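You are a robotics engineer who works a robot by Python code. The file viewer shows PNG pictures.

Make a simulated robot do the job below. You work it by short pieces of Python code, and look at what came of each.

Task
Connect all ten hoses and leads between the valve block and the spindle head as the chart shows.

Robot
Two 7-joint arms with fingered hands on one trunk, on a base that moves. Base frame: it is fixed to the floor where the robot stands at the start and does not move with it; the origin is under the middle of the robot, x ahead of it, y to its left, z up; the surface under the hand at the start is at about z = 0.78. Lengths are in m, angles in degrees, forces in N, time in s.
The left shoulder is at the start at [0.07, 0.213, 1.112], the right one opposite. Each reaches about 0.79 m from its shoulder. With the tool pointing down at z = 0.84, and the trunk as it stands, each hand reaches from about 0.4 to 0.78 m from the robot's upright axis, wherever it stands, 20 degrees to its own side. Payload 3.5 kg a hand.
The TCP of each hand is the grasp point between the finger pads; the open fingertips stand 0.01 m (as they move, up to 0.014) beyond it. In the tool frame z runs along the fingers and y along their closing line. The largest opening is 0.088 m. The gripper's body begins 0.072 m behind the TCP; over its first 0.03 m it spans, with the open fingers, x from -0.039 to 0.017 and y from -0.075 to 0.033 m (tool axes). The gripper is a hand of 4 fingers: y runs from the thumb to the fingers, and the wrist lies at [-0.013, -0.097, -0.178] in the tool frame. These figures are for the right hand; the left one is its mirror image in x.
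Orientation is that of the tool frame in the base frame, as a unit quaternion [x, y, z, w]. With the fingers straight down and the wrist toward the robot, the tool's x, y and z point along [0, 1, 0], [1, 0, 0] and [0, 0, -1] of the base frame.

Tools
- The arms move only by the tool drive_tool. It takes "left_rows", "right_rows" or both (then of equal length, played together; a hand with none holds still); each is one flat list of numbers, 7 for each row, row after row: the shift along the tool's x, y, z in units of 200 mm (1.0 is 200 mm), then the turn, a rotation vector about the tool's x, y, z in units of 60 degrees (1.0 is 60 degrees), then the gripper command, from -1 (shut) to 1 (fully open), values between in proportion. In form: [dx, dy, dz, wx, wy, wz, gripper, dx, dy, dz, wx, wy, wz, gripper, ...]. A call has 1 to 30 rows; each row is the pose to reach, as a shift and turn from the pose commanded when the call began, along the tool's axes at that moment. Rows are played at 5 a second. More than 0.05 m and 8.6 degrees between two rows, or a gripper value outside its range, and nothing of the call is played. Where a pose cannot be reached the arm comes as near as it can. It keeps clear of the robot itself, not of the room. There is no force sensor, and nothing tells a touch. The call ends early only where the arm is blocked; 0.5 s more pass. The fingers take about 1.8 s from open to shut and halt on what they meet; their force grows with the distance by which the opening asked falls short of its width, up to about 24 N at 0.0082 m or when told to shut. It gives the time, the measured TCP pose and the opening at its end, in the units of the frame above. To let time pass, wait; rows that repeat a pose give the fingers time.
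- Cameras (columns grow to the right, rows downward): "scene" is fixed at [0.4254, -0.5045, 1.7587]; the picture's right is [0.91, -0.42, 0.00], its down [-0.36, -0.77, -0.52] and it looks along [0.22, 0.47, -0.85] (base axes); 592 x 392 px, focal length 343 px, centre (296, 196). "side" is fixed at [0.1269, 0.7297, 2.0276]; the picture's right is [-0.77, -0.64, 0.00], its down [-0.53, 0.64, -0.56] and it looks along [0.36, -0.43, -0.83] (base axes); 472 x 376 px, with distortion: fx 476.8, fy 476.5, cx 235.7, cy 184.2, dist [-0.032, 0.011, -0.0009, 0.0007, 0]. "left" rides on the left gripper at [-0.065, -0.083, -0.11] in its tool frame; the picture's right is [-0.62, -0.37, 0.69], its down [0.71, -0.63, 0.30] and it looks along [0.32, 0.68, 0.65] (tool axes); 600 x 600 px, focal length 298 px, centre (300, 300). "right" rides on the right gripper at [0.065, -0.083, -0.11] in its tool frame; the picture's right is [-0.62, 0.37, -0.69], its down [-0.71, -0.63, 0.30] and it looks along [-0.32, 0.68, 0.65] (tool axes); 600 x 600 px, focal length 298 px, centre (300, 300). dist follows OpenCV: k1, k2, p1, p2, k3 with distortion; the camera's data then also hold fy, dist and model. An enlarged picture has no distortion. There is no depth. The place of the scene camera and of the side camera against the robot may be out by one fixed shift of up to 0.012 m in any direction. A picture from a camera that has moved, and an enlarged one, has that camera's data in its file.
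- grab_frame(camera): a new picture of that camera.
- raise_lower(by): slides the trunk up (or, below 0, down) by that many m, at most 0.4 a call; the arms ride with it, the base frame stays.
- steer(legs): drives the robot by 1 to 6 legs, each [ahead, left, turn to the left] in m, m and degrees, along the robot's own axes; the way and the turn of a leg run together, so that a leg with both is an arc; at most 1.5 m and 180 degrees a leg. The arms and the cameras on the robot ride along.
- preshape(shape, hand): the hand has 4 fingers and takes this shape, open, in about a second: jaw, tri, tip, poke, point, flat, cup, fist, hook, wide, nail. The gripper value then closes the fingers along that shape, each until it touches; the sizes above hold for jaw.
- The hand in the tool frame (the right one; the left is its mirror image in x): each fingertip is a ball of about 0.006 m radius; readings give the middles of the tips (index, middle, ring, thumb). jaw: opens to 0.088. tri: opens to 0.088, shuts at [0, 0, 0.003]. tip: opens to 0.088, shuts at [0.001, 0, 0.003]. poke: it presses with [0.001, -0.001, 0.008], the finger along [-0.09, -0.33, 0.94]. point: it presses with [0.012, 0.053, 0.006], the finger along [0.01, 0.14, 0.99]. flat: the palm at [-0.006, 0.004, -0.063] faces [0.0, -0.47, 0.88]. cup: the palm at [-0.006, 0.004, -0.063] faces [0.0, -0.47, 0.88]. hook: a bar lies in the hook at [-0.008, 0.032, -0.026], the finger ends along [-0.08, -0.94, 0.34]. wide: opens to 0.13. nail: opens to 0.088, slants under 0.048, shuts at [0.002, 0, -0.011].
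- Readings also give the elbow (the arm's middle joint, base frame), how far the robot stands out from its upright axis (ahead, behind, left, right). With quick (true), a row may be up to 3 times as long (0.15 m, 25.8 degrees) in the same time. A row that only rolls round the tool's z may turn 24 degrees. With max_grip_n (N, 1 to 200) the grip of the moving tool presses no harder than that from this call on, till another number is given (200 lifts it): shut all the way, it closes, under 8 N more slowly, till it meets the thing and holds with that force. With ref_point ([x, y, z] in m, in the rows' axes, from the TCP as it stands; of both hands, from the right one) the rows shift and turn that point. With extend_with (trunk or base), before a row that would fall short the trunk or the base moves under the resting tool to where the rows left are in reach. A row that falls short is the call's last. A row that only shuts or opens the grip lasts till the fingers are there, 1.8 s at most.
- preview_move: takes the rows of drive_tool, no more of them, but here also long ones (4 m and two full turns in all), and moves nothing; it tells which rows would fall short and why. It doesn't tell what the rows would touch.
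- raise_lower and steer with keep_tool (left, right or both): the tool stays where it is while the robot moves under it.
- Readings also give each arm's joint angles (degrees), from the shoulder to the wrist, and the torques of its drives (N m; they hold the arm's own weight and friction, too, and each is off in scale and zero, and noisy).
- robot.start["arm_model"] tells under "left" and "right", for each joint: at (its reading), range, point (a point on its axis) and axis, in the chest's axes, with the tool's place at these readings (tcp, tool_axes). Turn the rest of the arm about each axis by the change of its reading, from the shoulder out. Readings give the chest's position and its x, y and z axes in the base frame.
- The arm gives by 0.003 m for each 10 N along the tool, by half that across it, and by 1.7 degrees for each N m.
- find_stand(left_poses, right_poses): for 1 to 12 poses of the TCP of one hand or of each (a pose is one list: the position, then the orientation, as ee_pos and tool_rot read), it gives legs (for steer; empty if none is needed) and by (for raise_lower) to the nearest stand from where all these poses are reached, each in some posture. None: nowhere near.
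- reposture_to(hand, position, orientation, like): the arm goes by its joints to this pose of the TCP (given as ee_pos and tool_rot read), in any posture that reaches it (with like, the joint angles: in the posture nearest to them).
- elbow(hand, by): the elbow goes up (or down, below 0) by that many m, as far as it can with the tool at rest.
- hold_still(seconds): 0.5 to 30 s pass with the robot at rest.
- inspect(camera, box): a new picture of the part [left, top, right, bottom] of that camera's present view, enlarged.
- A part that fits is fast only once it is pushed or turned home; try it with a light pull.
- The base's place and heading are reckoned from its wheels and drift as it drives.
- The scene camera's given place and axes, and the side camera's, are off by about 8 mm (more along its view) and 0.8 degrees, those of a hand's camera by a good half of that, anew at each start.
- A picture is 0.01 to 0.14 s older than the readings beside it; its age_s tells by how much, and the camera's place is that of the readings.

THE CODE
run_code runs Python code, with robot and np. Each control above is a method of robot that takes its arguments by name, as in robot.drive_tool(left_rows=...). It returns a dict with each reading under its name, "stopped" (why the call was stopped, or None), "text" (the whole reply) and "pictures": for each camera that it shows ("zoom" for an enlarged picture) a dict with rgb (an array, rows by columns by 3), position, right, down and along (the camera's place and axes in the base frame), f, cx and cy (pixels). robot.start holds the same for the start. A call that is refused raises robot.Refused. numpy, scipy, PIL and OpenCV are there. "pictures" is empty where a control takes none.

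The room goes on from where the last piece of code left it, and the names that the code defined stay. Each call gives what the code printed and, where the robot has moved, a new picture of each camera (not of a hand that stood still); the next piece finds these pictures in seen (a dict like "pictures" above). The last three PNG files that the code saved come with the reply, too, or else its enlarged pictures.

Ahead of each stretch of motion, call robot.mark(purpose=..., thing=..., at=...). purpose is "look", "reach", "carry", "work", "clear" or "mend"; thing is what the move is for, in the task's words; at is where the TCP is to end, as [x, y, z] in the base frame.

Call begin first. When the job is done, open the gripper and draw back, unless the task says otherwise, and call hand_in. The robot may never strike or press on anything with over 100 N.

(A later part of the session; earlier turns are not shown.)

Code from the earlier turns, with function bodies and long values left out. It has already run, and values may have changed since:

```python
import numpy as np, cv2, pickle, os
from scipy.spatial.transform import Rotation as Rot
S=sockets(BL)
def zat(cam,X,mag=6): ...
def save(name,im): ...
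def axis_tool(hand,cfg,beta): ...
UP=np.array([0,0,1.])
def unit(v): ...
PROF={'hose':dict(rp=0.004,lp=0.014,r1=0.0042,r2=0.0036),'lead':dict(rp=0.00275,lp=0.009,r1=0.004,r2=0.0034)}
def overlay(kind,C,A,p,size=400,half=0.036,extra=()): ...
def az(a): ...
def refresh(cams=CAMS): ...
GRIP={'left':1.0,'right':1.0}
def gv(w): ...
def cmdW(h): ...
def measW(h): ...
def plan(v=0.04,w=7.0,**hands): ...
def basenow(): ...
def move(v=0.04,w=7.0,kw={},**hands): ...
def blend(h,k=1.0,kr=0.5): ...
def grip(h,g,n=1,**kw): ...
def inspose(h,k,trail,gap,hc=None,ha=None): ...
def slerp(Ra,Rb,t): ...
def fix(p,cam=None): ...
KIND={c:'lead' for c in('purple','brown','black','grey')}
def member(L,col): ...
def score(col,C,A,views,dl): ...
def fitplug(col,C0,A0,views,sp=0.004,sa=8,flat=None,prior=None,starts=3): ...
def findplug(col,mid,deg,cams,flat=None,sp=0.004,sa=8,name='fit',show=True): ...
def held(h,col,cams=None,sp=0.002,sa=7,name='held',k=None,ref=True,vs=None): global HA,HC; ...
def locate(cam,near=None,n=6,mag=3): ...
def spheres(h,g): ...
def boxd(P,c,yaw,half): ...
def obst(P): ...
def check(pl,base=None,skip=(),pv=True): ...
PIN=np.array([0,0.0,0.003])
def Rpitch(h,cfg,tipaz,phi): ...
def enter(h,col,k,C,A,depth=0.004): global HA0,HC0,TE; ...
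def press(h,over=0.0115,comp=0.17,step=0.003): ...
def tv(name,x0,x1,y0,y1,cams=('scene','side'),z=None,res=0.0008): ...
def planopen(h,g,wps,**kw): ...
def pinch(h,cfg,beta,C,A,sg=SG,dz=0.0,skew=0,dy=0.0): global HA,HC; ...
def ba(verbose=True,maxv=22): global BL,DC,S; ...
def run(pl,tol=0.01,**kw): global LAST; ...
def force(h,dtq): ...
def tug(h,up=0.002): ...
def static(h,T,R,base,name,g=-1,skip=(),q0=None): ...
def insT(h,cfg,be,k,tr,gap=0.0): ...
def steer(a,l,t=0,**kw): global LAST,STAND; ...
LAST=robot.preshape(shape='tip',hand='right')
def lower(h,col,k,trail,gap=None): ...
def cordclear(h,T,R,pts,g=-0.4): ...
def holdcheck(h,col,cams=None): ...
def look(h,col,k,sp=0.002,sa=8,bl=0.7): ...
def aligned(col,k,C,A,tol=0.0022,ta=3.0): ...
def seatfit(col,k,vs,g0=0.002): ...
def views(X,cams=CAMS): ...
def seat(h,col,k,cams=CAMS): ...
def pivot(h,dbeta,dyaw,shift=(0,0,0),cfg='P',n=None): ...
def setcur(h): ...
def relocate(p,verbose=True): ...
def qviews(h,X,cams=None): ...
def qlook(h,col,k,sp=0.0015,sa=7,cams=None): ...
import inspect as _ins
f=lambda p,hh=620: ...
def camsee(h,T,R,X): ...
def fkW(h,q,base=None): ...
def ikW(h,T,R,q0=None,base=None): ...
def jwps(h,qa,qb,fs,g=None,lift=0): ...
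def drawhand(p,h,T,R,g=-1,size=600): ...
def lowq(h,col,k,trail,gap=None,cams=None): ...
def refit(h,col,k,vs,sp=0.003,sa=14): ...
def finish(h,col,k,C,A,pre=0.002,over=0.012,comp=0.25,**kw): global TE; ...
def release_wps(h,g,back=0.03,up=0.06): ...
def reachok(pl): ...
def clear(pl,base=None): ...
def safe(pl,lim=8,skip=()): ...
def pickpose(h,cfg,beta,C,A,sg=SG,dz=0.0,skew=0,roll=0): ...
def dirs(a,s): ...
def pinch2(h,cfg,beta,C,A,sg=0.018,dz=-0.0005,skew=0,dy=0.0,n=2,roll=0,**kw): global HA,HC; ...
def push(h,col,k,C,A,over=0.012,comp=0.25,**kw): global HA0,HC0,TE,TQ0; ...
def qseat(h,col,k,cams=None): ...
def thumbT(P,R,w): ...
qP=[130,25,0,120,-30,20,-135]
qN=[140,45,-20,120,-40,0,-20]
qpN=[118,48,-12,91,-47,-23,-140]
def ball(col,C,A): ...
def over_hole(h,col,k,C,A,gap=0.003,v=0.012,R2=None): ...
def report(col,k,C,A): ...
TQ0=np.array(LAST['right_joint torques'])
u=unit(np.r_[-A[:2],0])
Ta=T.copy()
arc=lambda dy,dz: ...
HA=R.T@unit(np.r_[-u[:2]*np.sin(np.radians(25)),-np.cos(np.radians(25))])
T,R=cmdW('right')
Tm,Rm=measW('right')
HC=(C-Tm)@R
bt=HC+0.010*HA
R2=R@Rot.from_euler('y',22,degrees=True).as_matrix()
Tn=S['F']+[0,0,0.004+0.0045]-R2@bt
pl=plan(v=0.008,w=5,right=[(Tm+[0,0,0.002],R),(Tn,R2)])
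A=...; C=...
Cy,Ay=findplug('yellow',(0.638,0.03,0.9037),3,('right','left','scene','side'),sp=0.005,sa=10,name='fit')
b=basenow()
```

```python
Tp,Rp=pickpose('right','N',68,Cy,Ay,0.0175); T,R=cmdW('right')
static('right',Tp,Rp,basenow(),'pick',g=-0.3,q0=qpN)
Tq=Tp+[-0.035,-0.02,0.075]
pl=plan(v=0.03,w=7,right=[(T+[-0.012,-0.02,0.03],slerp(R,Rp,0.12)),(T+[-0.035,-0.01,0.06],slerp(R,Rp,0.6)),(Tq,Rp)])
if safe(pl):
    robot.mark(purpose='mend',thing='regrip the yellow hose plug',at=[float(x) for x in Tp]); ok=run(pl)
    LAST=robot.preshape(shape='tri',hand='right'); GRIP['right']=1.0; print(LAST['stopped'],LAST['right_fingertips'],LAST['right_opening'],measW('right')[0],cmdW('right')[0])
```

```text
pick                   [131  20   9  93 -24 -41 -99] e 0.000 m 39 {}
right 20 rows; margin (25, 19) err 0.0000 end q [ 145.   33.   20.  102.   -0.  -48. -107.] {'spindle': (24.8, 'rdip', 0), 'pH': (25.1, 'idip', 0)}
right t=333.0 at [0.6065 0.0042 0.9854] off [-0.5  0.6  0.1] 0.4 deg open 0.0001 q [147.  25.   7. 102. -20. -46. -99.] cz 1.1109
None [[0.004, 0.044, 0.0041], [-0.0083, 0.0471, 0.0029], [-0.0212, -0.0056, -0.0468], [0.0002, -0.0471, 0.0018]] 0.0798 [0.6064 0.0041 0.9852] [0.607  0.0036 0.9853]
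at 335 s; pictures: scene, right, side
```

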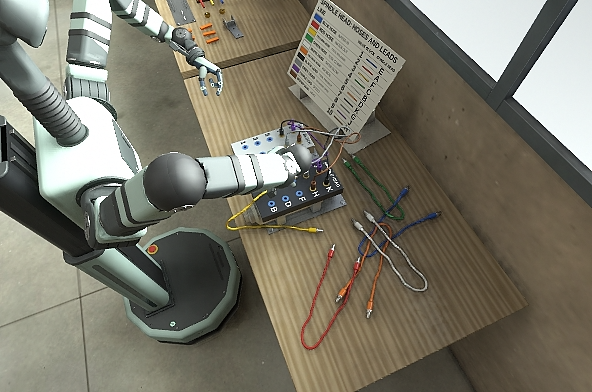

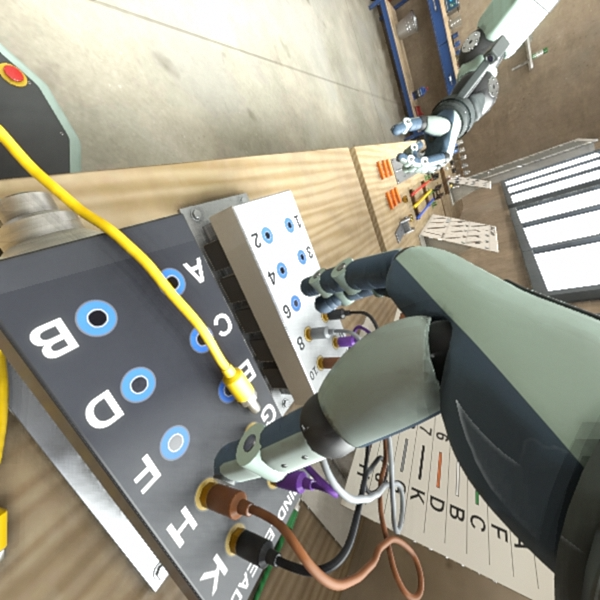

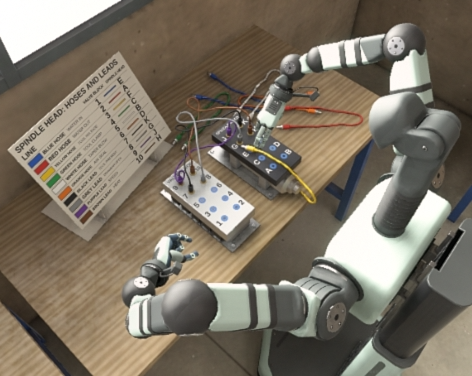

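```python
refresh(); blend('right'); locate('right',S['E'],n=5); locate('left',S['E'],n=5)
Cy,Ay=findplug('yellow',Cy-0.016*Ay,Ay,('right','left','side'),sp=0.002,sa=5,name='fit')
PINtip=PIN.copy(); PIN=np.array([-0.001,0,0.003])
Tp,Rp=pickpose('right','N',70,Cy,Ay,0.0175,dz=-0.0005)
pl=plan(v=0.02,right=[(Tp+[-0.008,-0.004,0.035],Rp,gv(0.034)),(Tp+[0,0,0.012],Rp,gv(0.03))])
if safe(pl):
    ok=run(pl); refresh(); blend('right'); T,R=cmdW('right'); print(LAST['right_fingertips'])
    ft=T+np.array(LAST['right_fingertips'])@R.T+(Tp-T); u=unit(UP-Ay[2]*Ay)
    print('at the grasp: s, across, height',np.round(np.c_[(ft-Cy)@Ay,(ft-Cy)@u,ft[:,2]-0.896]*1000,1))
    save('z',np.hstack([overlay('hose',Cy,Ay,fix(zat(c,Cy-0.016*Ay+[0,0,0.01],m)),500,0.05) for c,m in(('right',3),('left',5))]))
```

```text
right F(-1.4,-1.3) D(-1.0,-1.4)
  view corr [ 0.98 -0.17 -0.11 -0.06  0.22  0.03]
left C(0.6,1.2) A(0.8,1.2)
  view corr [ 0.11  0.01 -0.07  0.01  0.1   0.02]
fit shoulder [0.6594 0.0272 0.9035] dir 12.3 slope -10.8 [('right', 0.26), ('left', 0.27), ('side', 0.36)]
right 8 rows; margin (24, 0) err 0.0000 end q [ 131.   24.   15.   92.  -15.  -45. -101.] {'spindle': (15.8, 'itip', 7), 'pG': (27.7, 'rdip', 7)}
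right t=346.5 at [0.6404 0.0218 0.9216] off [-0.7 -1.4  0.5] 0.1 deg open 0.03 q [133.  21.  11.  92. -21. -44. -98.] cz 1.1109
[[0.0067, 0.0204, 0.0024], [-0.0087, 0.02, 0.003], [-0.0212, -0.0056, -0.0468], [-0.0001, -0.0204, 0.0021]]
at the grasp: s, across, height [[-24.9  -2.6   9.6]
 [-10.3   2.1  11.5]
 [-15.6  53.2  62.7]
 [-18.7   0.   11. ]]
at 346 s; pictures: scene, right, side, fit.png, z.png
```

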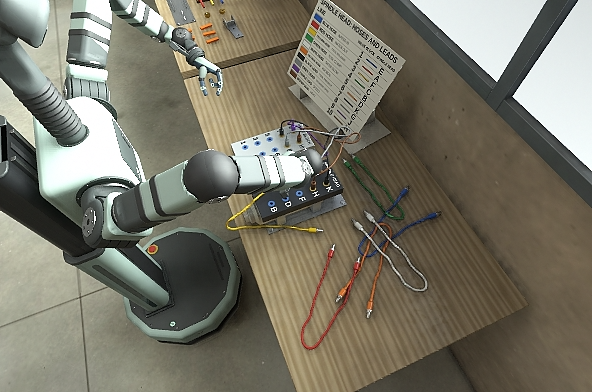

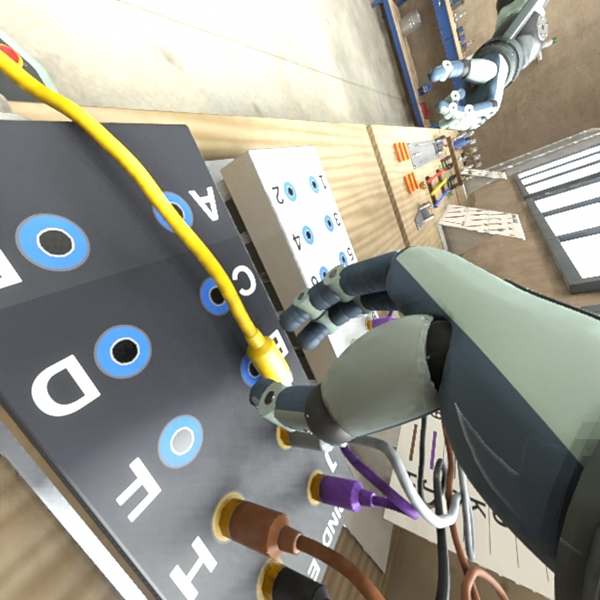

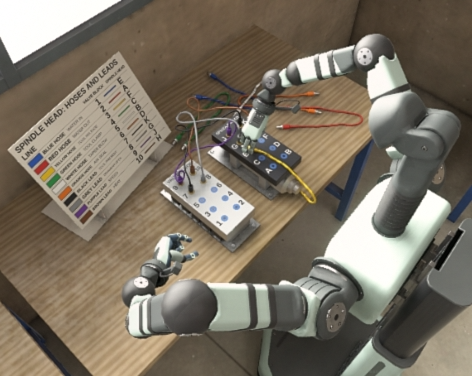

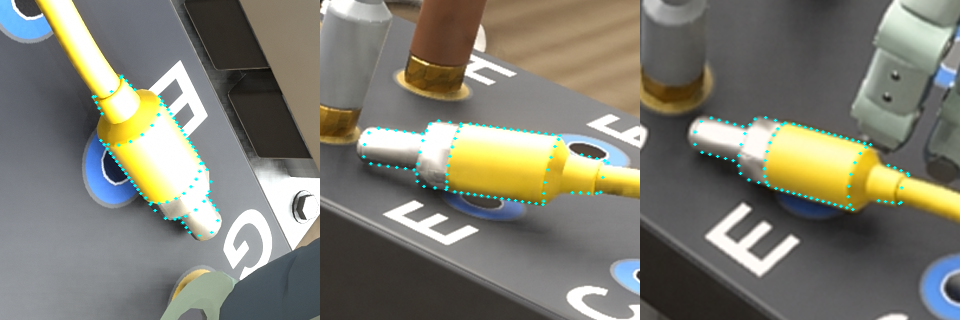

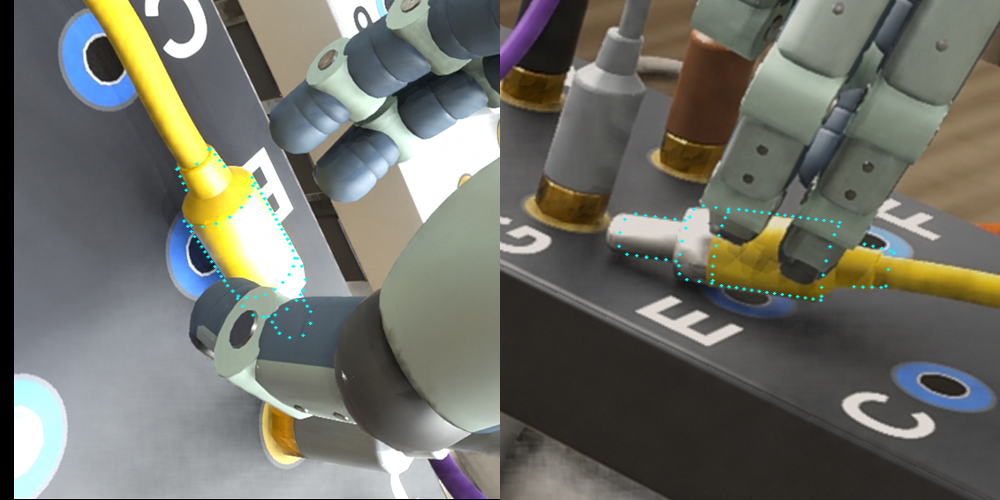

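```python
vs=qviews('right',Cy-0.016*Ay+[0,0,0.005],('right','left'))
Cy,Ay,sc=fitplug('yellow',Cy,Ay,vs,0.0015,4); print(Cy,az(Ay),np.degrees(np.arcsin(Ay[2])),sc)
save('fit',np.hstack([overlay('hose',Cy,Ay,p,320) for p,w in vs]))
Tp,Rp=pickpose('right','N',70,Cy,Ay,0.017,dz=-0.0006)
ok=move(v=0.012,right=[(Tp,Rp)]); grip('right',-1,2,max_grip_n=20)
HA=axis_tool('right','N',70); HC=PIN+[0,-0.001,-0.0005]+0.017*HA; print(LAST['right_fingertips'])
def pinchpt(h):
    ft=np.array(LAST[h+'_fingertips'])
    return (ft[0]+ft[1]+2*ft[3])/4 if LAST[h+'_shape']=='tri' else (ft[0]+ft[3])/2
src=_ins.getsource(held).replace("np.array(LAST[h+'_fingertips'])[[0,3]].mean(0)","pinchpt(h)"); exec(src); SRC={'held':src}
def qlook(h,col,k,sp=0.0015,sa=7,cams=None,X=None):
    T,R=cmdW(h); vs=qviews(h,(T+R@HC+S[k])/2 if k else T+R@(HC-0.01*HA),cams)
    C,A,vs=held(h,col,k=k,sp=sp,sa=sa,ref=False,vs=vs)
    ft=np.array(LAST[h+'_fingertips']); ft=ft[[0,1,3]] if LAST[h+'_shape']=='tri' else ft[[0,3]]
    Tm,Rm=measW(h); e=Tm+ft@Rm.T-C; u=unit(Rm[:,2]-(Rm[:,2]@A)*A)
    print('  tips s',np.round(e@A*1000,1),'beyond axis',np.round(e@u*1000,1),'side',np.round(e@np.cross(A,u)*1000,1)); return C,A,vs
C,A,vs=qlook('right','yellow',None,cams=('right','left'))
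```

```text
right rings ['4', '5', 'C', 'F'][-0.13  0.2  -1.   -0.07  0.02  0.1 ]
   left rings ['C'][ 0.18  0.01 -0.08  0.    0.09  0.01]
[0.6594 0.0273 0.9035] 12.852512045186119 -10.85027898326895 [0.16, 0.23]
right t=347.6 at [0.6408 0.0234 0.9109] off [-0.8  0.2  2. ] 0.3 deg open 0.03 q [131.  21.  11.  92. -22. -43. -99.] cz 1.1109
right t=349.1 at [0.6419 0.0228 0.9089] off [ 0.3 -0.4  0. ] 0.3 deg open 0.0127 q [131.  21.  11.  92. -22. -43. -99.] cz 1.1109
[[0.0068, 0.0092, 0.0027], [-0.0072, 0.0077, 0.0033], [-0.0209, -0.0057, -0.0471], [0.0008, -0.0137, 0.0019]]
   right rings ['5', 'C', 'F'][ 0.73  0.13  0.43 -0.11 -0.02  0.04]
   left rings ['C', 'D'][ 0.08 -0.05 -0.08  0.01  0.09  0.05]
held [-0.0174 -0.0029  0.0085] [-0.9211 -0.0642  0.3841] beta 67.4 pinch at s=-18.6 off [ 0.5 -0.9  1.1] [('right', 0.15), ('left', 0.15)]
  tips s [-25.  -11.8 -18.5] beyond axis [ 4.1 -0.7  0.5] side [ 10.    9.4 -12.5]
at 349 s; pictures: scene, right, side, fit.png, held.png
```

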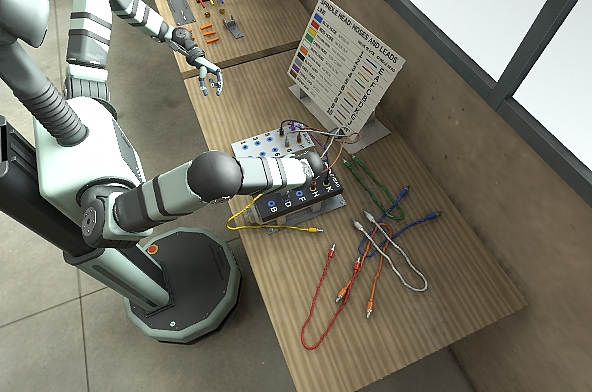

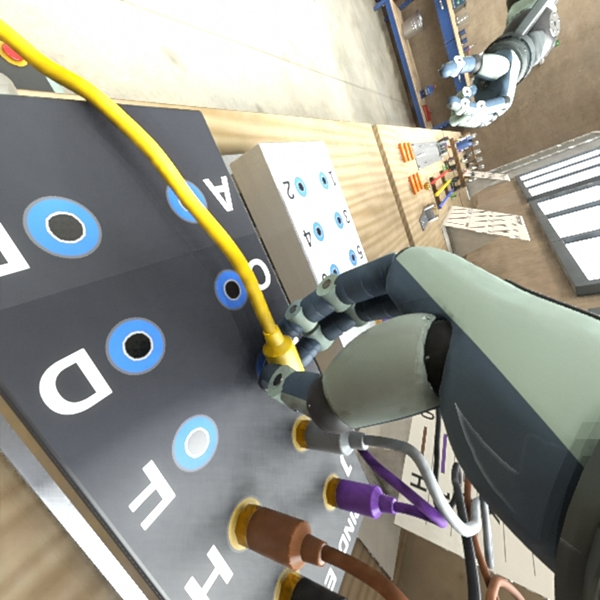

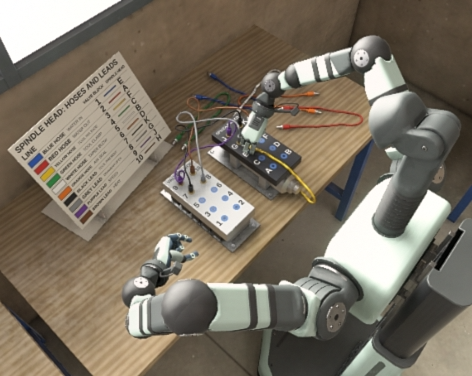

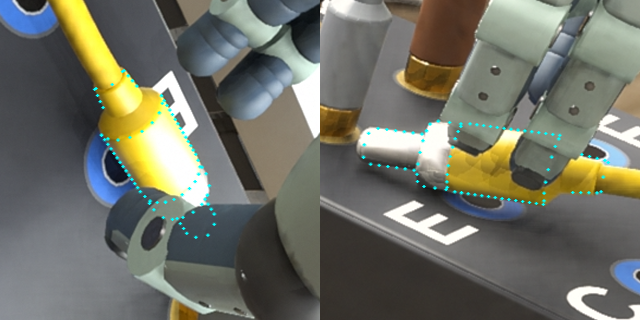

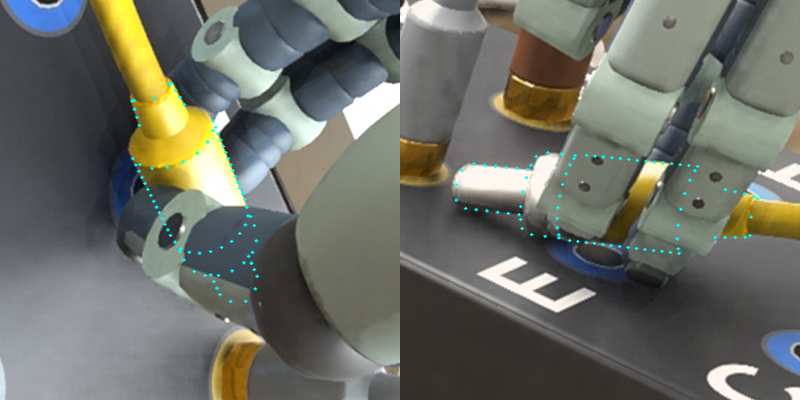

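```python
T,R=cmdW('right'); Th,Rh=inspose('right','F',266,0.026)
static('right',*inspose('right','F',266,-0.003),basenow(),'seat',q0=qN)
wr=[(T+[-0.006,-0.003,0.02],slerp(R,Rh,0.06),-1,0.015),(np.array([0.632,-0.005,0.955]),slerp(R,Rh,0.5)),(Th+[-0.004,0,0.008],slerp(R,Rh,0.92)),(Th,Rh,-1,0.015)]
pl=plan(v=0.03,w=6.5,right=wr)
if safe(pl):
    robot.mark(purpose='carry',thing='yellow hose plug to socket F',at=[float(x) for x in Th]); ok=run(pl)
    C,A,vs=qlook('right','yellow','F',sp=0.003,sa=12,cams=('left','side','right'))
```

```text
seat                   [117  56  12 104 -41  -9 -16] e 0.000 m 40 {'spindle': (3, 'rdip'), 'pH': (17, 'idip')}
right 20 rows; margin (36, 18) err 0.0000 end q [110.  72.  40. 108. -14. -13. -24.] {'spindle': (9.1, 'itip', 0), 'pH': (22.2, 'idip', 19), 'pG': (25.0, 'rdip', 0)}
right t=353.7 at [ 0.6438 -0.0312  0.9419] off [-1.  -1.5  0.3] 0.1 deg open 0.008 q [118.  69.  29. 109. -19. -12. -22.] cz 1.1084
   left rings ['A', 'C', 'D', 'E', 'F'][-0.54  0.42  0.78 -0.08 -0.02  0.06]
   right rings ['C', 'D', 'E'][ 0.1  -0.72 -0.1   0.09  0.08  0.04]
held [-0.0216 -0.0017  0.0016] [-0.9969  0.0534  0.0577] beta 86.7 pinch at s=-19.1 off [0.1 0.6 1.8] [('left', 0.27), ('side', 0.13), ('right', 0.2)]
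  tip - socket [  2.4 -12.7  11.7] shoulder - socket [ 1.  -8.1 24.9] tilt [  5.7 -19.2]
  tips s [-26.   -9.6 -20.1] beyond axis [ 0.4  1.3 -0.3] side [ 10.9   9.2 -10.7]
at 356 s; pictures: scene, right, side, held.png
```

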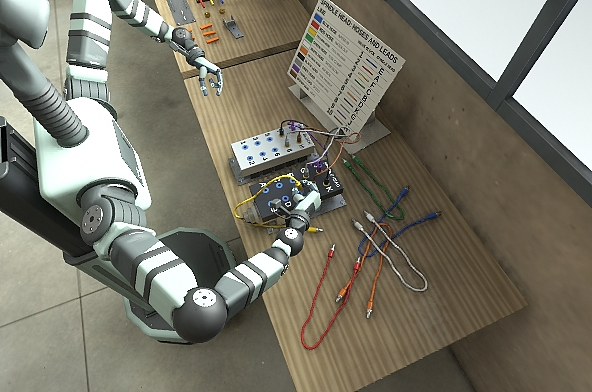

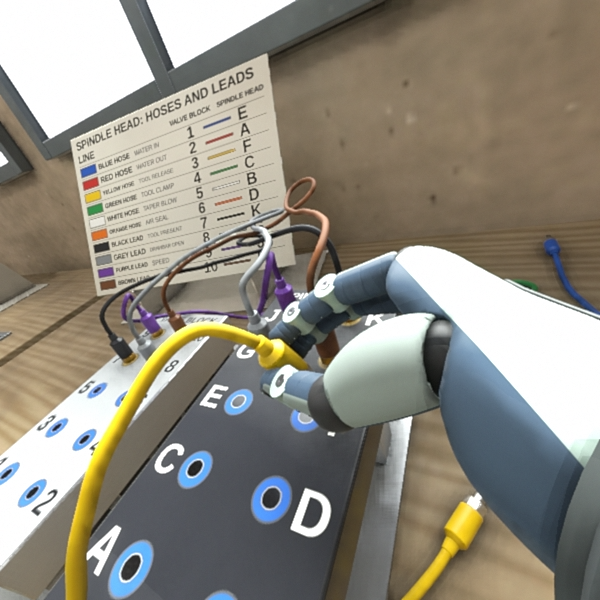

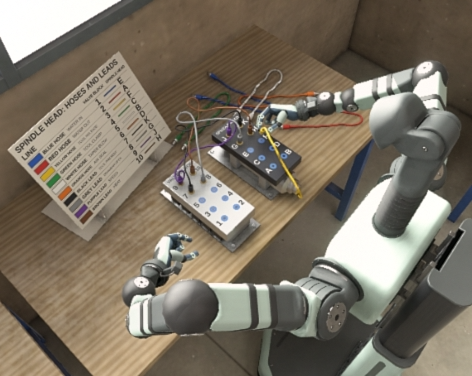

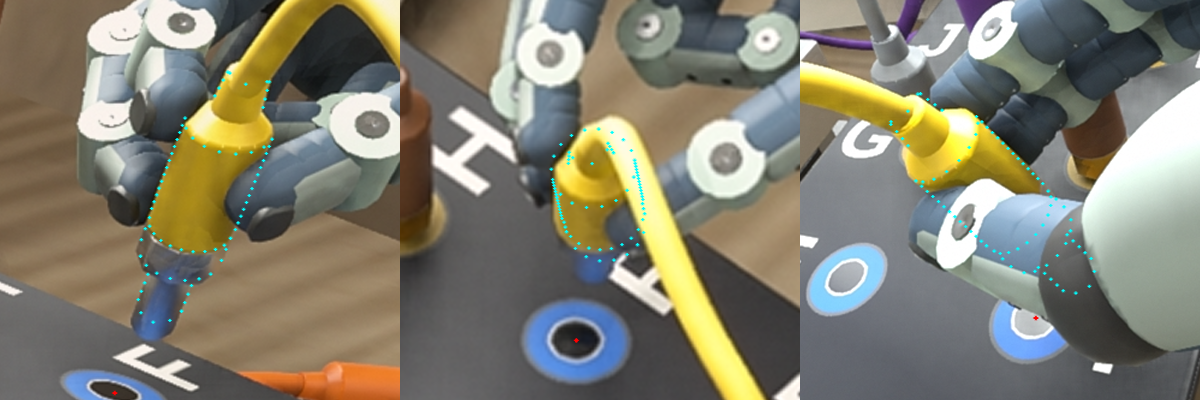

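```python
C,A,vs=qlook('right','yellow','F',sp=0.002,sa=8,cams=('left','side','right')); report('yellow','F',C,A)
p=zat('left',C-0.01*A,6); save('z',cv2.resize(p['rgb'],(900,900),interpolation=cv2.INTER_CUBIC))
```

```text
left rings ['A', 'C', 'D', 'E', 'F'][-0.56  0.41  0.81 -0.08 -0.02  0.06]
   right rings ['C', 'D', 'E'][ 0.07 -0.75 -0.11  0.09  0.07  0.05]
held [-0.0201 -0.0026  0.0014] [-0.9995  0.0097  0.0294] beta 88.3 pinch at s=-17.6 off [0.1 0.7 1.5] [('left', 0.25), ('side', 0.18), ('right', 0.27)]
  tip - socket [  0.7 -12.7  13.2] shoulder - socket [-0.1 -7.7 26.2] tilt [  3.1 -20.6]
  tips s [-25.   -8.6 -18.1] beyond axis [-0.2  1.3 -0.7] side [ 10.7   9.7 -10.6]
  ball [  0.5 -11.3] bottom 12.9 lean 21.4
at 358 s; pictures: held.png, z.png
```

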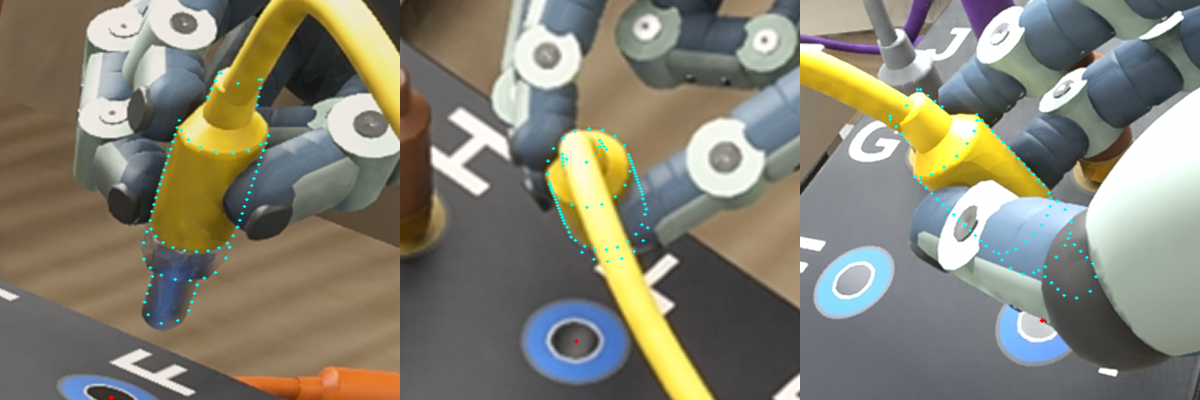

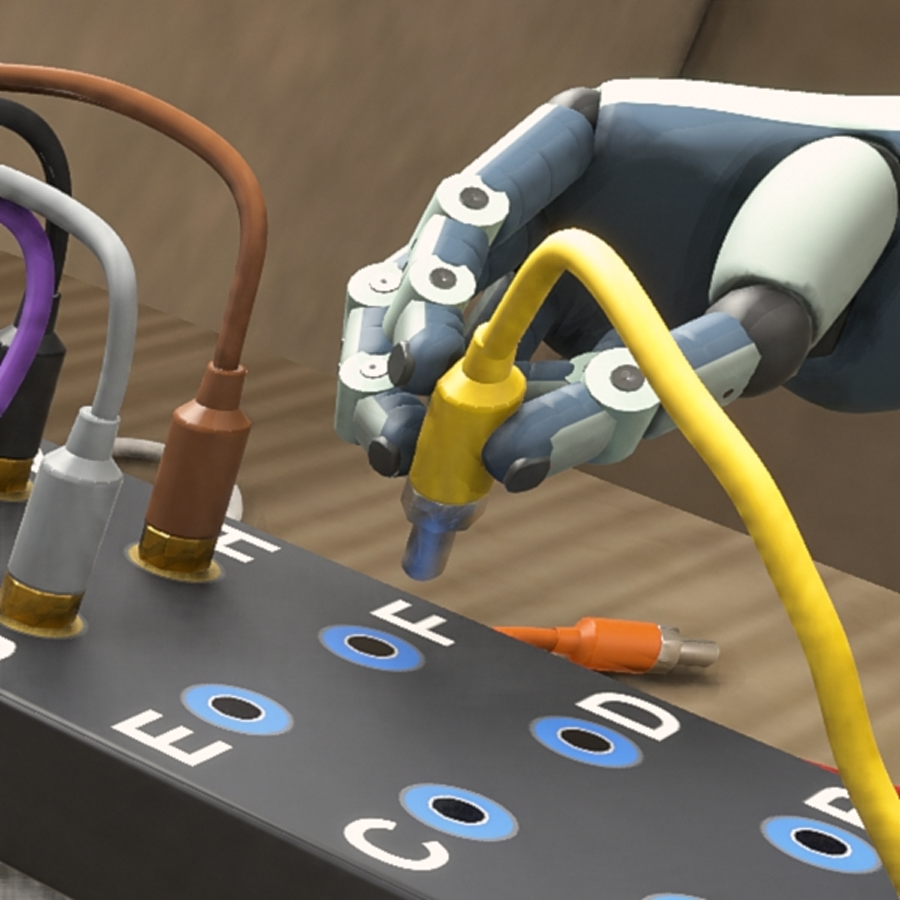

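```python
def over_hole(h,col,k,C,A,gap=0.003,v=0.012,R2=None,**kw):
    T,R=cmdW(h); b=ball(col,C,A); bt=(b-T)@R; R2=R if R2 is None else R2
    Tn=S[k]+[0,0,PROF[KIND[col]]['rp']+gap]-R2@bt
    pl=plan(v=v,w=4,**{h:[(Tn,R2)]})
    if safe(pl,lim=3): return run(pl,**kw)
T,R=cmdW('right'); R2=R@Rot.from_euler('y',8,degrees=True).as_matrix()
ok=over_hole('right','yellow','F',C,A,R2=R2,max_grip_n=16)
C,A,vs=qlook('right','yellow','F',sp=0.002,sa=8,cams=('left','side','right')); report('yellow','F',C,A)
```

```text
right 3 rows; margin (36, 0) err 0.0000 end q [106.  67.  34. 105. -31. -15. -18.] {'spindle': (16.4, 'rdip', 2), 'pH': (17.2, 'mpip', 2)}
right t=360.0 at [ 0.6442 -0.0219  0.932 ] off [ 0.2  0.6 -0.8] 0.3 deg open 0.0091 q [107.  66.  32. 105. -32. -15. -18.] cz 1.1084
   left rings ['A', 'C', 'D', 'E', 'F'][-0.68  0.48  0.87 -0.06 -0.01  0.06]
   right rings ['C', 'D', 'E'][ 0.2  -0.81  0.49  0.07  0.08  0.  ]
held [-0.0208 -0.0036 -0.    ] [-0.9932 -0.0705 -0.0926] beta 95.3 pinch at s=-18.6 off [-0.  -0.4  0.5] [('left', 0.31), ('side', 0.19), ('right', 0.26)]
  tip - socket [-2.  -3.9  3.2] shoulder - socket [-1.7  0.8 16.4] tilt [ -1.4 -19.5]
  tips s [-26.4  -8.7 -18.5] beyond axis [1.3 2.3 0.9] side [  9.9   9.9 -10.4]
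  ball [-1.9 -2.6] bottom 3.0 lean 19.9
at 361 s; pictures: scene, right, side, held.png
```

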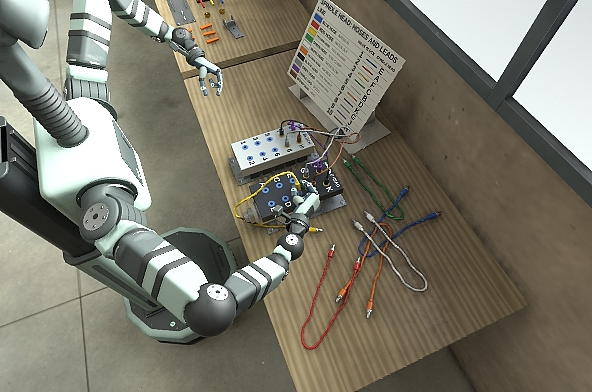

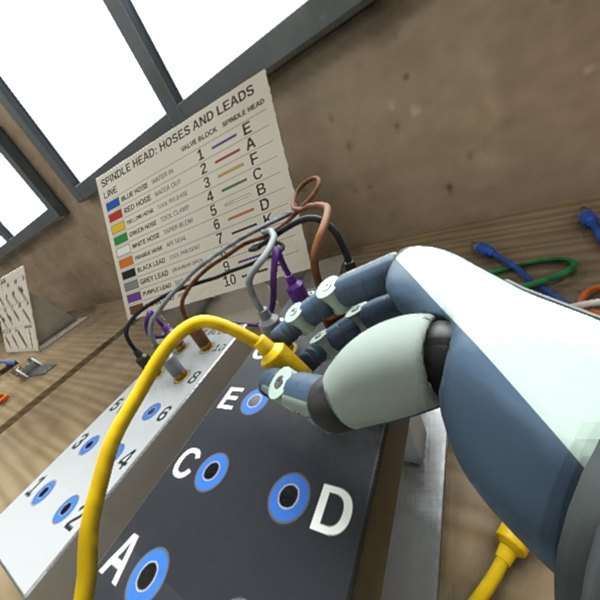

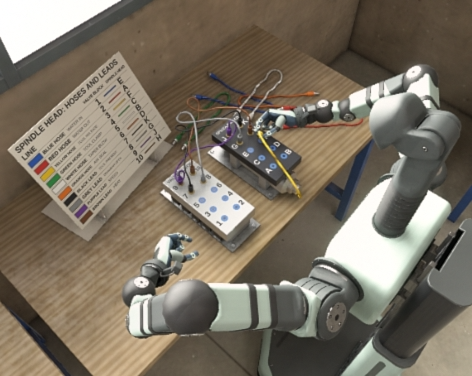

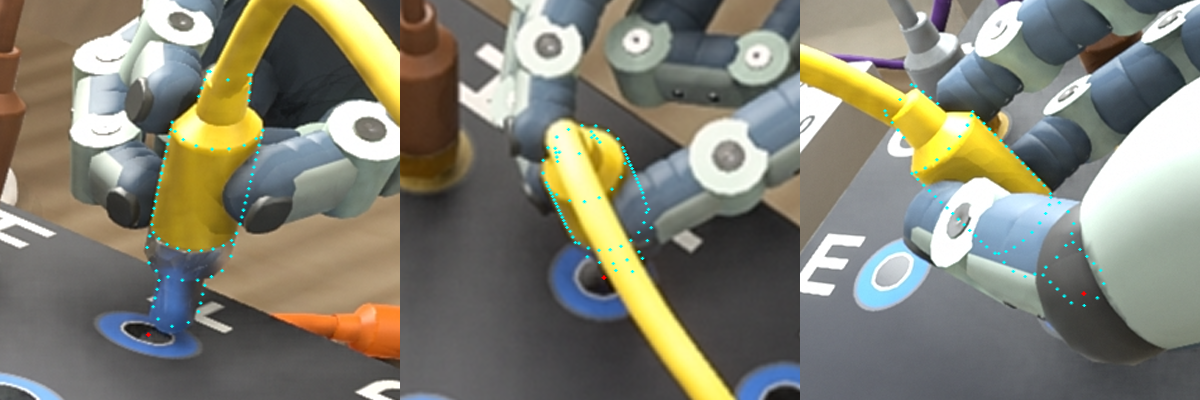

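```python
T,R=cmdW('right'); TQ0=np.array(LAST['right_joint torques'])
robot.mark(purpose='work',thing='push yellow hose plug into F',at=[float(x) for x in T+[0.002,-0.008,-0.017]])
rows=[(1.5,2.3,-0.3),(1.9,3.0,-2.0),(1.9,3.0,-4.8),(1.8,2.2,-7.5)]
ok=run({'right':[(T+np.array(d)/1000,R,-1) for d in rows]})
print('force',force('right',np.array(LAST['right_joint torques'])-TQ0))
C,A,vs=qlook('right','yellow','F',sp=0.002,sa=8,cams=('left','side','right')); report('yellow','F',C,A)
```

```text
right t=361.9 at [ 0.6455 -0.0189  0.9288] off [-0.3  1.4  3.5] 0.3 deg open 0.009 q [105.  65.  33. 104. -33. -14. -18.] cz 1.1091
force [1.0542 1.9874 5.1526]
   left rings ['A', 'C', 'D', 'E', 'F'][-0.29 -0.03  0.09  0.1  -0.04 -0.12]
   right rings ['C', 'D', 'E'][-0.3  -0.48 -0.59  0.05  0.    0.04]
held [-0.014   0.0027  0.0021] [-0.973   0.229  -0.0275] beta 91.6 pinch at s=-13.7 off [-0.2 -1.  -0.1] [('left', 0.29), ('side', 0.15), ('right', 0.23)]
  tip - socket [10.   2.5  2.5] shoulder - socket [ 6.2  6.5 15.3] tilt [ 15.8 -16.3]
  tips s [-22.5  -9.1 -18.9] beyond axis [ 0.6  2.1 -0.8] side [  9.9   9.9 -10.6]
  ball [8.9 3.6] bottom 2.1 lean 23.4
at 362 s; pictures: scene, right, side, held.png
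```

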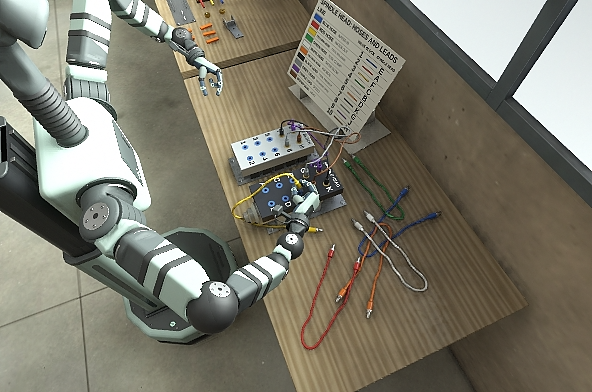

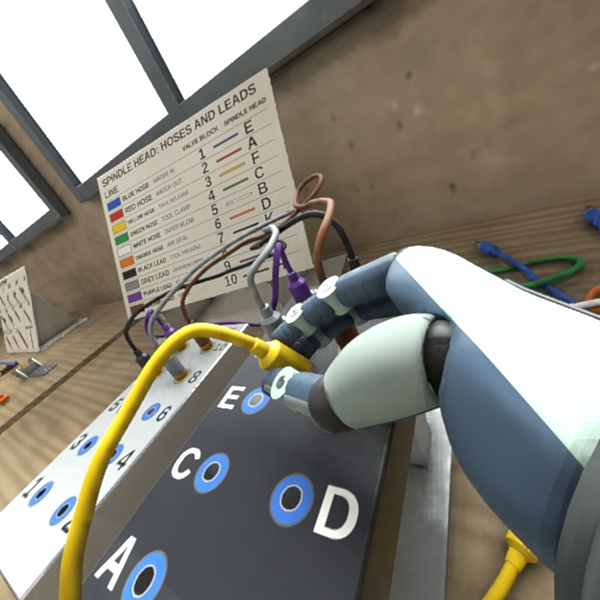

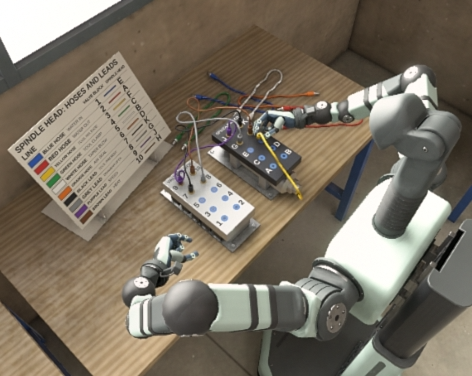

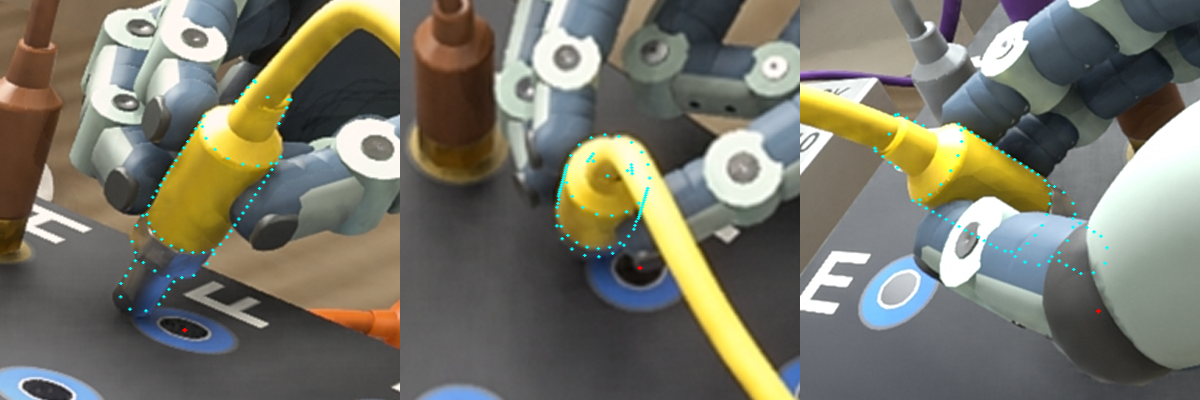

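```python
T,R=cmdW('right')
pl={'right':[(T+np.array(d)/1000,R,-1) for d in [(0,0,2.5),(-1,-0.3,5.5),(-4.5,-1.8,6.3),(-8.0,-3.0,6.3),(-9.0,-3.3,6.3)]]}
robot.mark(purpose='mend',thing='bring the yellow hose pin back over F',at=[float(x) for x in pl['right'][-1][0]])
ok=run(pl); HC=PIN+[0,-0.001,-0.0005]+0.0185*HA
C,A,vs=qlook('right','yellow','F',sp=0.002,sa=8,cams=('left','side','right')); report('yellow','F',C,A)
```

```text
right t=363.2 at [ 0.6382 -0.0236  0.9322] off [1.4 0.  0.6] 0.2 deg open 0.009 q [108.  68.  31. 106. -31. -15. -19.] cz 1.1084
   left rings ['A', 'C', 'D', 'E', 'F'][ 0.1  -0.16  1.3  -0.01  0.09  0.01]
   right rings ['C', 'D', 'E'][-0.02 -0.6   2.38  0.03  0.03 -0.01]
held [-0.0167 -0.0006  0.0002] [-0.9957  0.0566 -0.0739] beta 94.2 pinch at s=-17.6 off [-0.1 -0.9  0.5] [('left', 0.3), ('side', 0.17), ('right', 0.26)]
  tip - socket [-4.6 -3.7  6.1] shoulder - socket [-6.1  0.9 19.2] tilt [  5.9 -18.8]
  tips s [-23.2 -11.3 -18.8] beyond axis [0.2 1.2 0.1] side [ 10.7  11.7 -10.2]
  ball [-5.  -2.4] bottom 5.8 lean 20.1
at 363 s; pictures: scene, right, side, held.png
```

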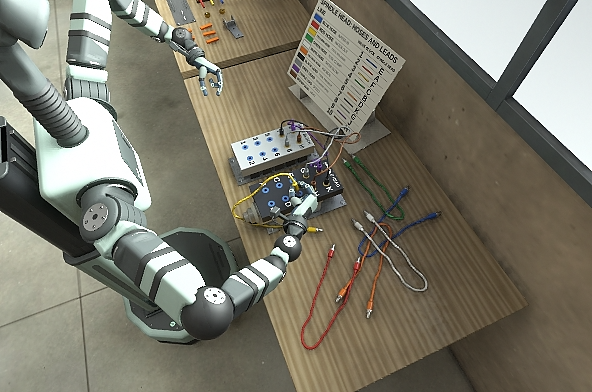

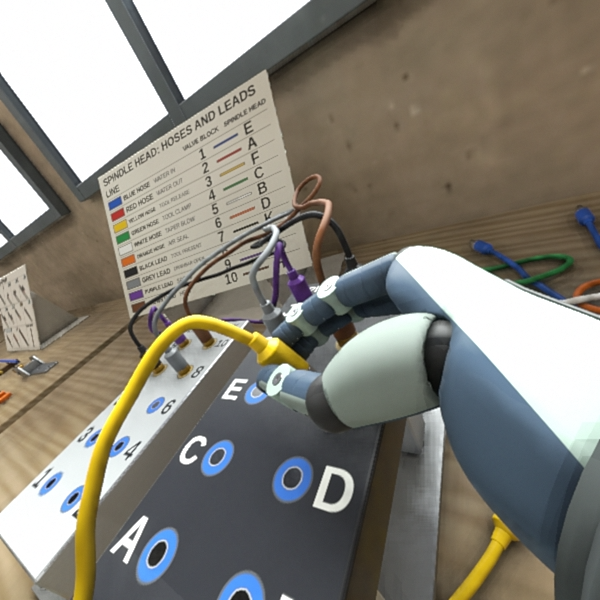

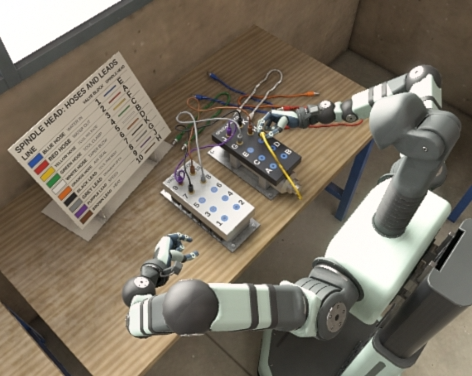

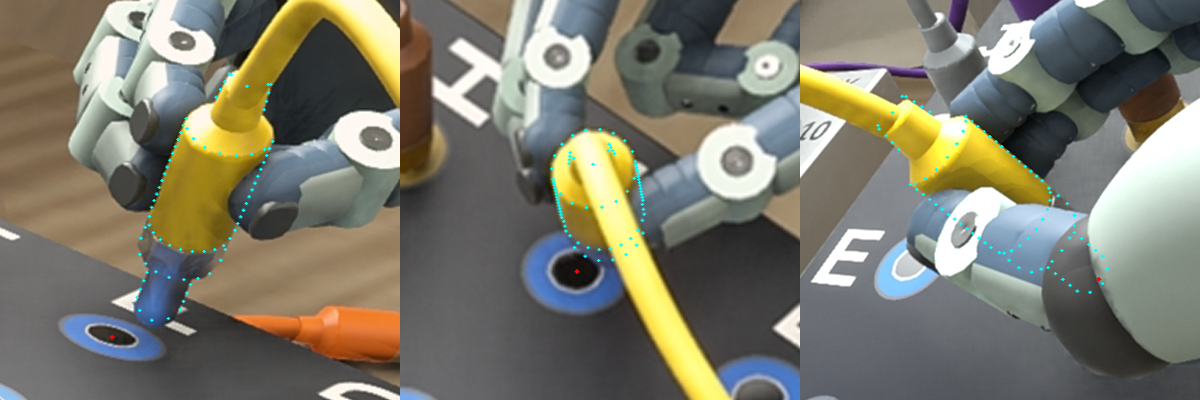

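```python
EXT=0.0021
def ball(col,C,A):
    P=PROF[KIND[col]]; return C+(P['lp']+EXT-P['rp'])*A
report('yellow','F',C,A)
T,R=cmdW('right'); d=S['F']-ball('yellow',C,A); d[2]=-0.0008; d[0]+=0.0006
ok=run({'right':[(T+d*f,R,-1) for f in (0.25,0.7,1)]})
C,A,vs=qlook('right','yellow','F',sp=0.0015,sa=6,cams=('left','side','right')); report('yellow','F',C,A)
```

```text
ball [-4.8 -3.1] bottom 3.9 lean 20.1
right t=364.2 at [ 0.643  -0.0216  0.9317] off [ 0.7 -1.1  0.9] 0.2 deg open 0.0079 q [107.  66.  32. 105. -32. -14. -18.] cz 1.1084
   left rings ['A', 'C', 'D', 'E', 'F'][ 0.12 -0.08  1.1  -0.01  0.08  0.  ]
   right rings ['C', 'D', 'E'][ 0.81 -0.24 -0.53  0.03  0.06  0.01]
held [-0.017   0.      0.0004] [-0.9929  0.0671 -0.098 ] beta 95.6 pinch at s=-17.9 off [-0.1 -1.2  0.1] [('left', 0.27), ('side', 0.18), ('right', 0.26)]
  tip - socket [ 1.6 -0.9  5.2] shoulder - socket [ 0.   4.  18.2] tilt [  6.4 -20.1]
  tips s [-23.5 -11.5 -19.1] beyond axis [-1.  -0.4 -1.7] side [ 10.5  10.6 -11.2]
  ball [ 1.4 -0.2] bottom 2.9 lean 21.6
at 364 s; pictures: scene, right, side, held.png
```

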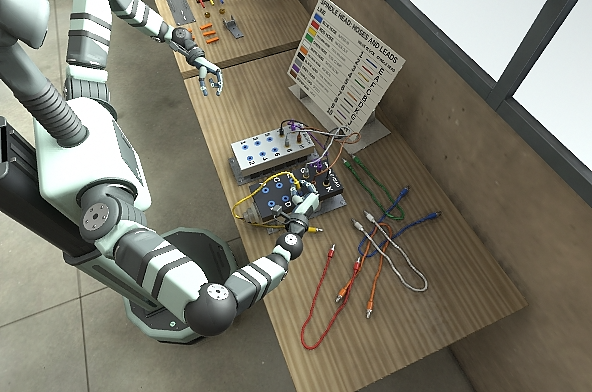

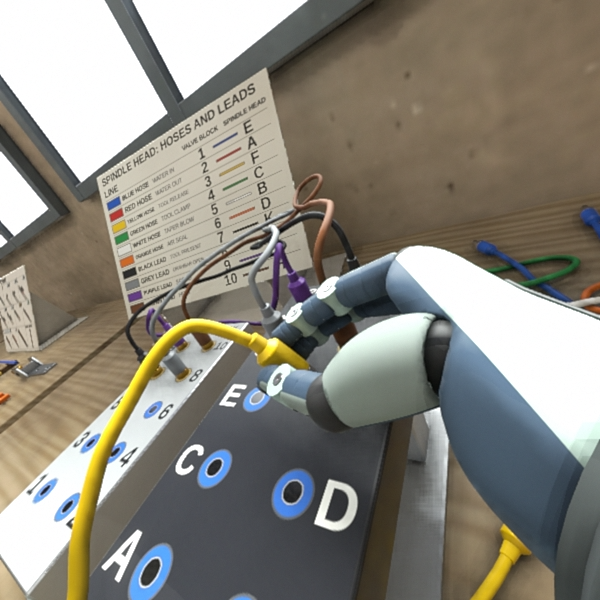

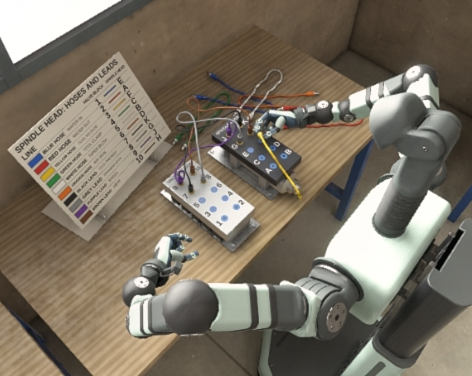

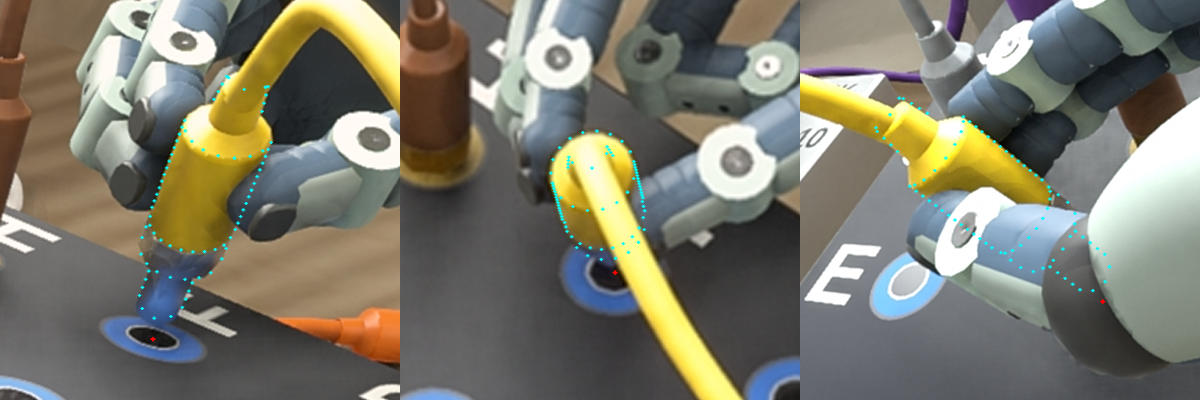

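```python
T,R=cmdW('right'); TQ0=np.array(LAST['right_joint torques'])
robot.mark(purpose='work',thing='push yellow hose plug into F',at=[float(x) for x in T+[0.002,-0.011,-0.018]])
rows=[(-1.2,0.1,-1.2),(-1.3,0.1,-3.8),(-1.1,-0.2,-6.2),(-0.8,-1.0,-7.8)]
ok=run({'right':[(T+np.array(d)/1000,R,-1) for d in rows]})
print('force',force('right',np.array(LAST['right_joint torques'])-TQ0))
C,A,vs=qlook('right','yellow','F',sp=0.002,sa=8,cams=('left','side','right')); report('yellow','F',C,A)
```

```text
right t=365.3 at [ 0.6431 -0.0206  0.9234] off [1.6 0.9 0.4] 0.3 deg open 0.0074 q [105.  66.  32. 105. -34. -14. -18.] cz 1.1085
force [0.7454 1.5667 2.4465]
   left rings ['A', 'C', 'D', 'E', 'F'][ 0.06 -0.13  1.24 -0.01  0.08 -0.  ]
   right rings ['C', 'D', 'E'][ 0.5  -0.65 -0.01  0.04 -0.   -0.04]
held [-0.0146 -0.0006  0.0016] [-0.9966  0.0464 -0.068 ] beta 93.9 pinch at s=-15.6 off [-0.  -0.9  0. ] [('left', 0.32), ('side', 0.19), ('right', 0.26)]
  tip - socket [-0.2  0.3 -0.9] shoulder - socket [-1.5  4.8 12.3] tilt [  5.3 -18.4]
  tips s [-21.4 -10.2 -16.5] beyond axis [0.7 1.  0.8] side [11.3 11.5 -9.9]
  ball [-0.4  0.9] bottom -3.1 lean 19.6
at 365 s; pictures: scene, right, side, held.png
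```

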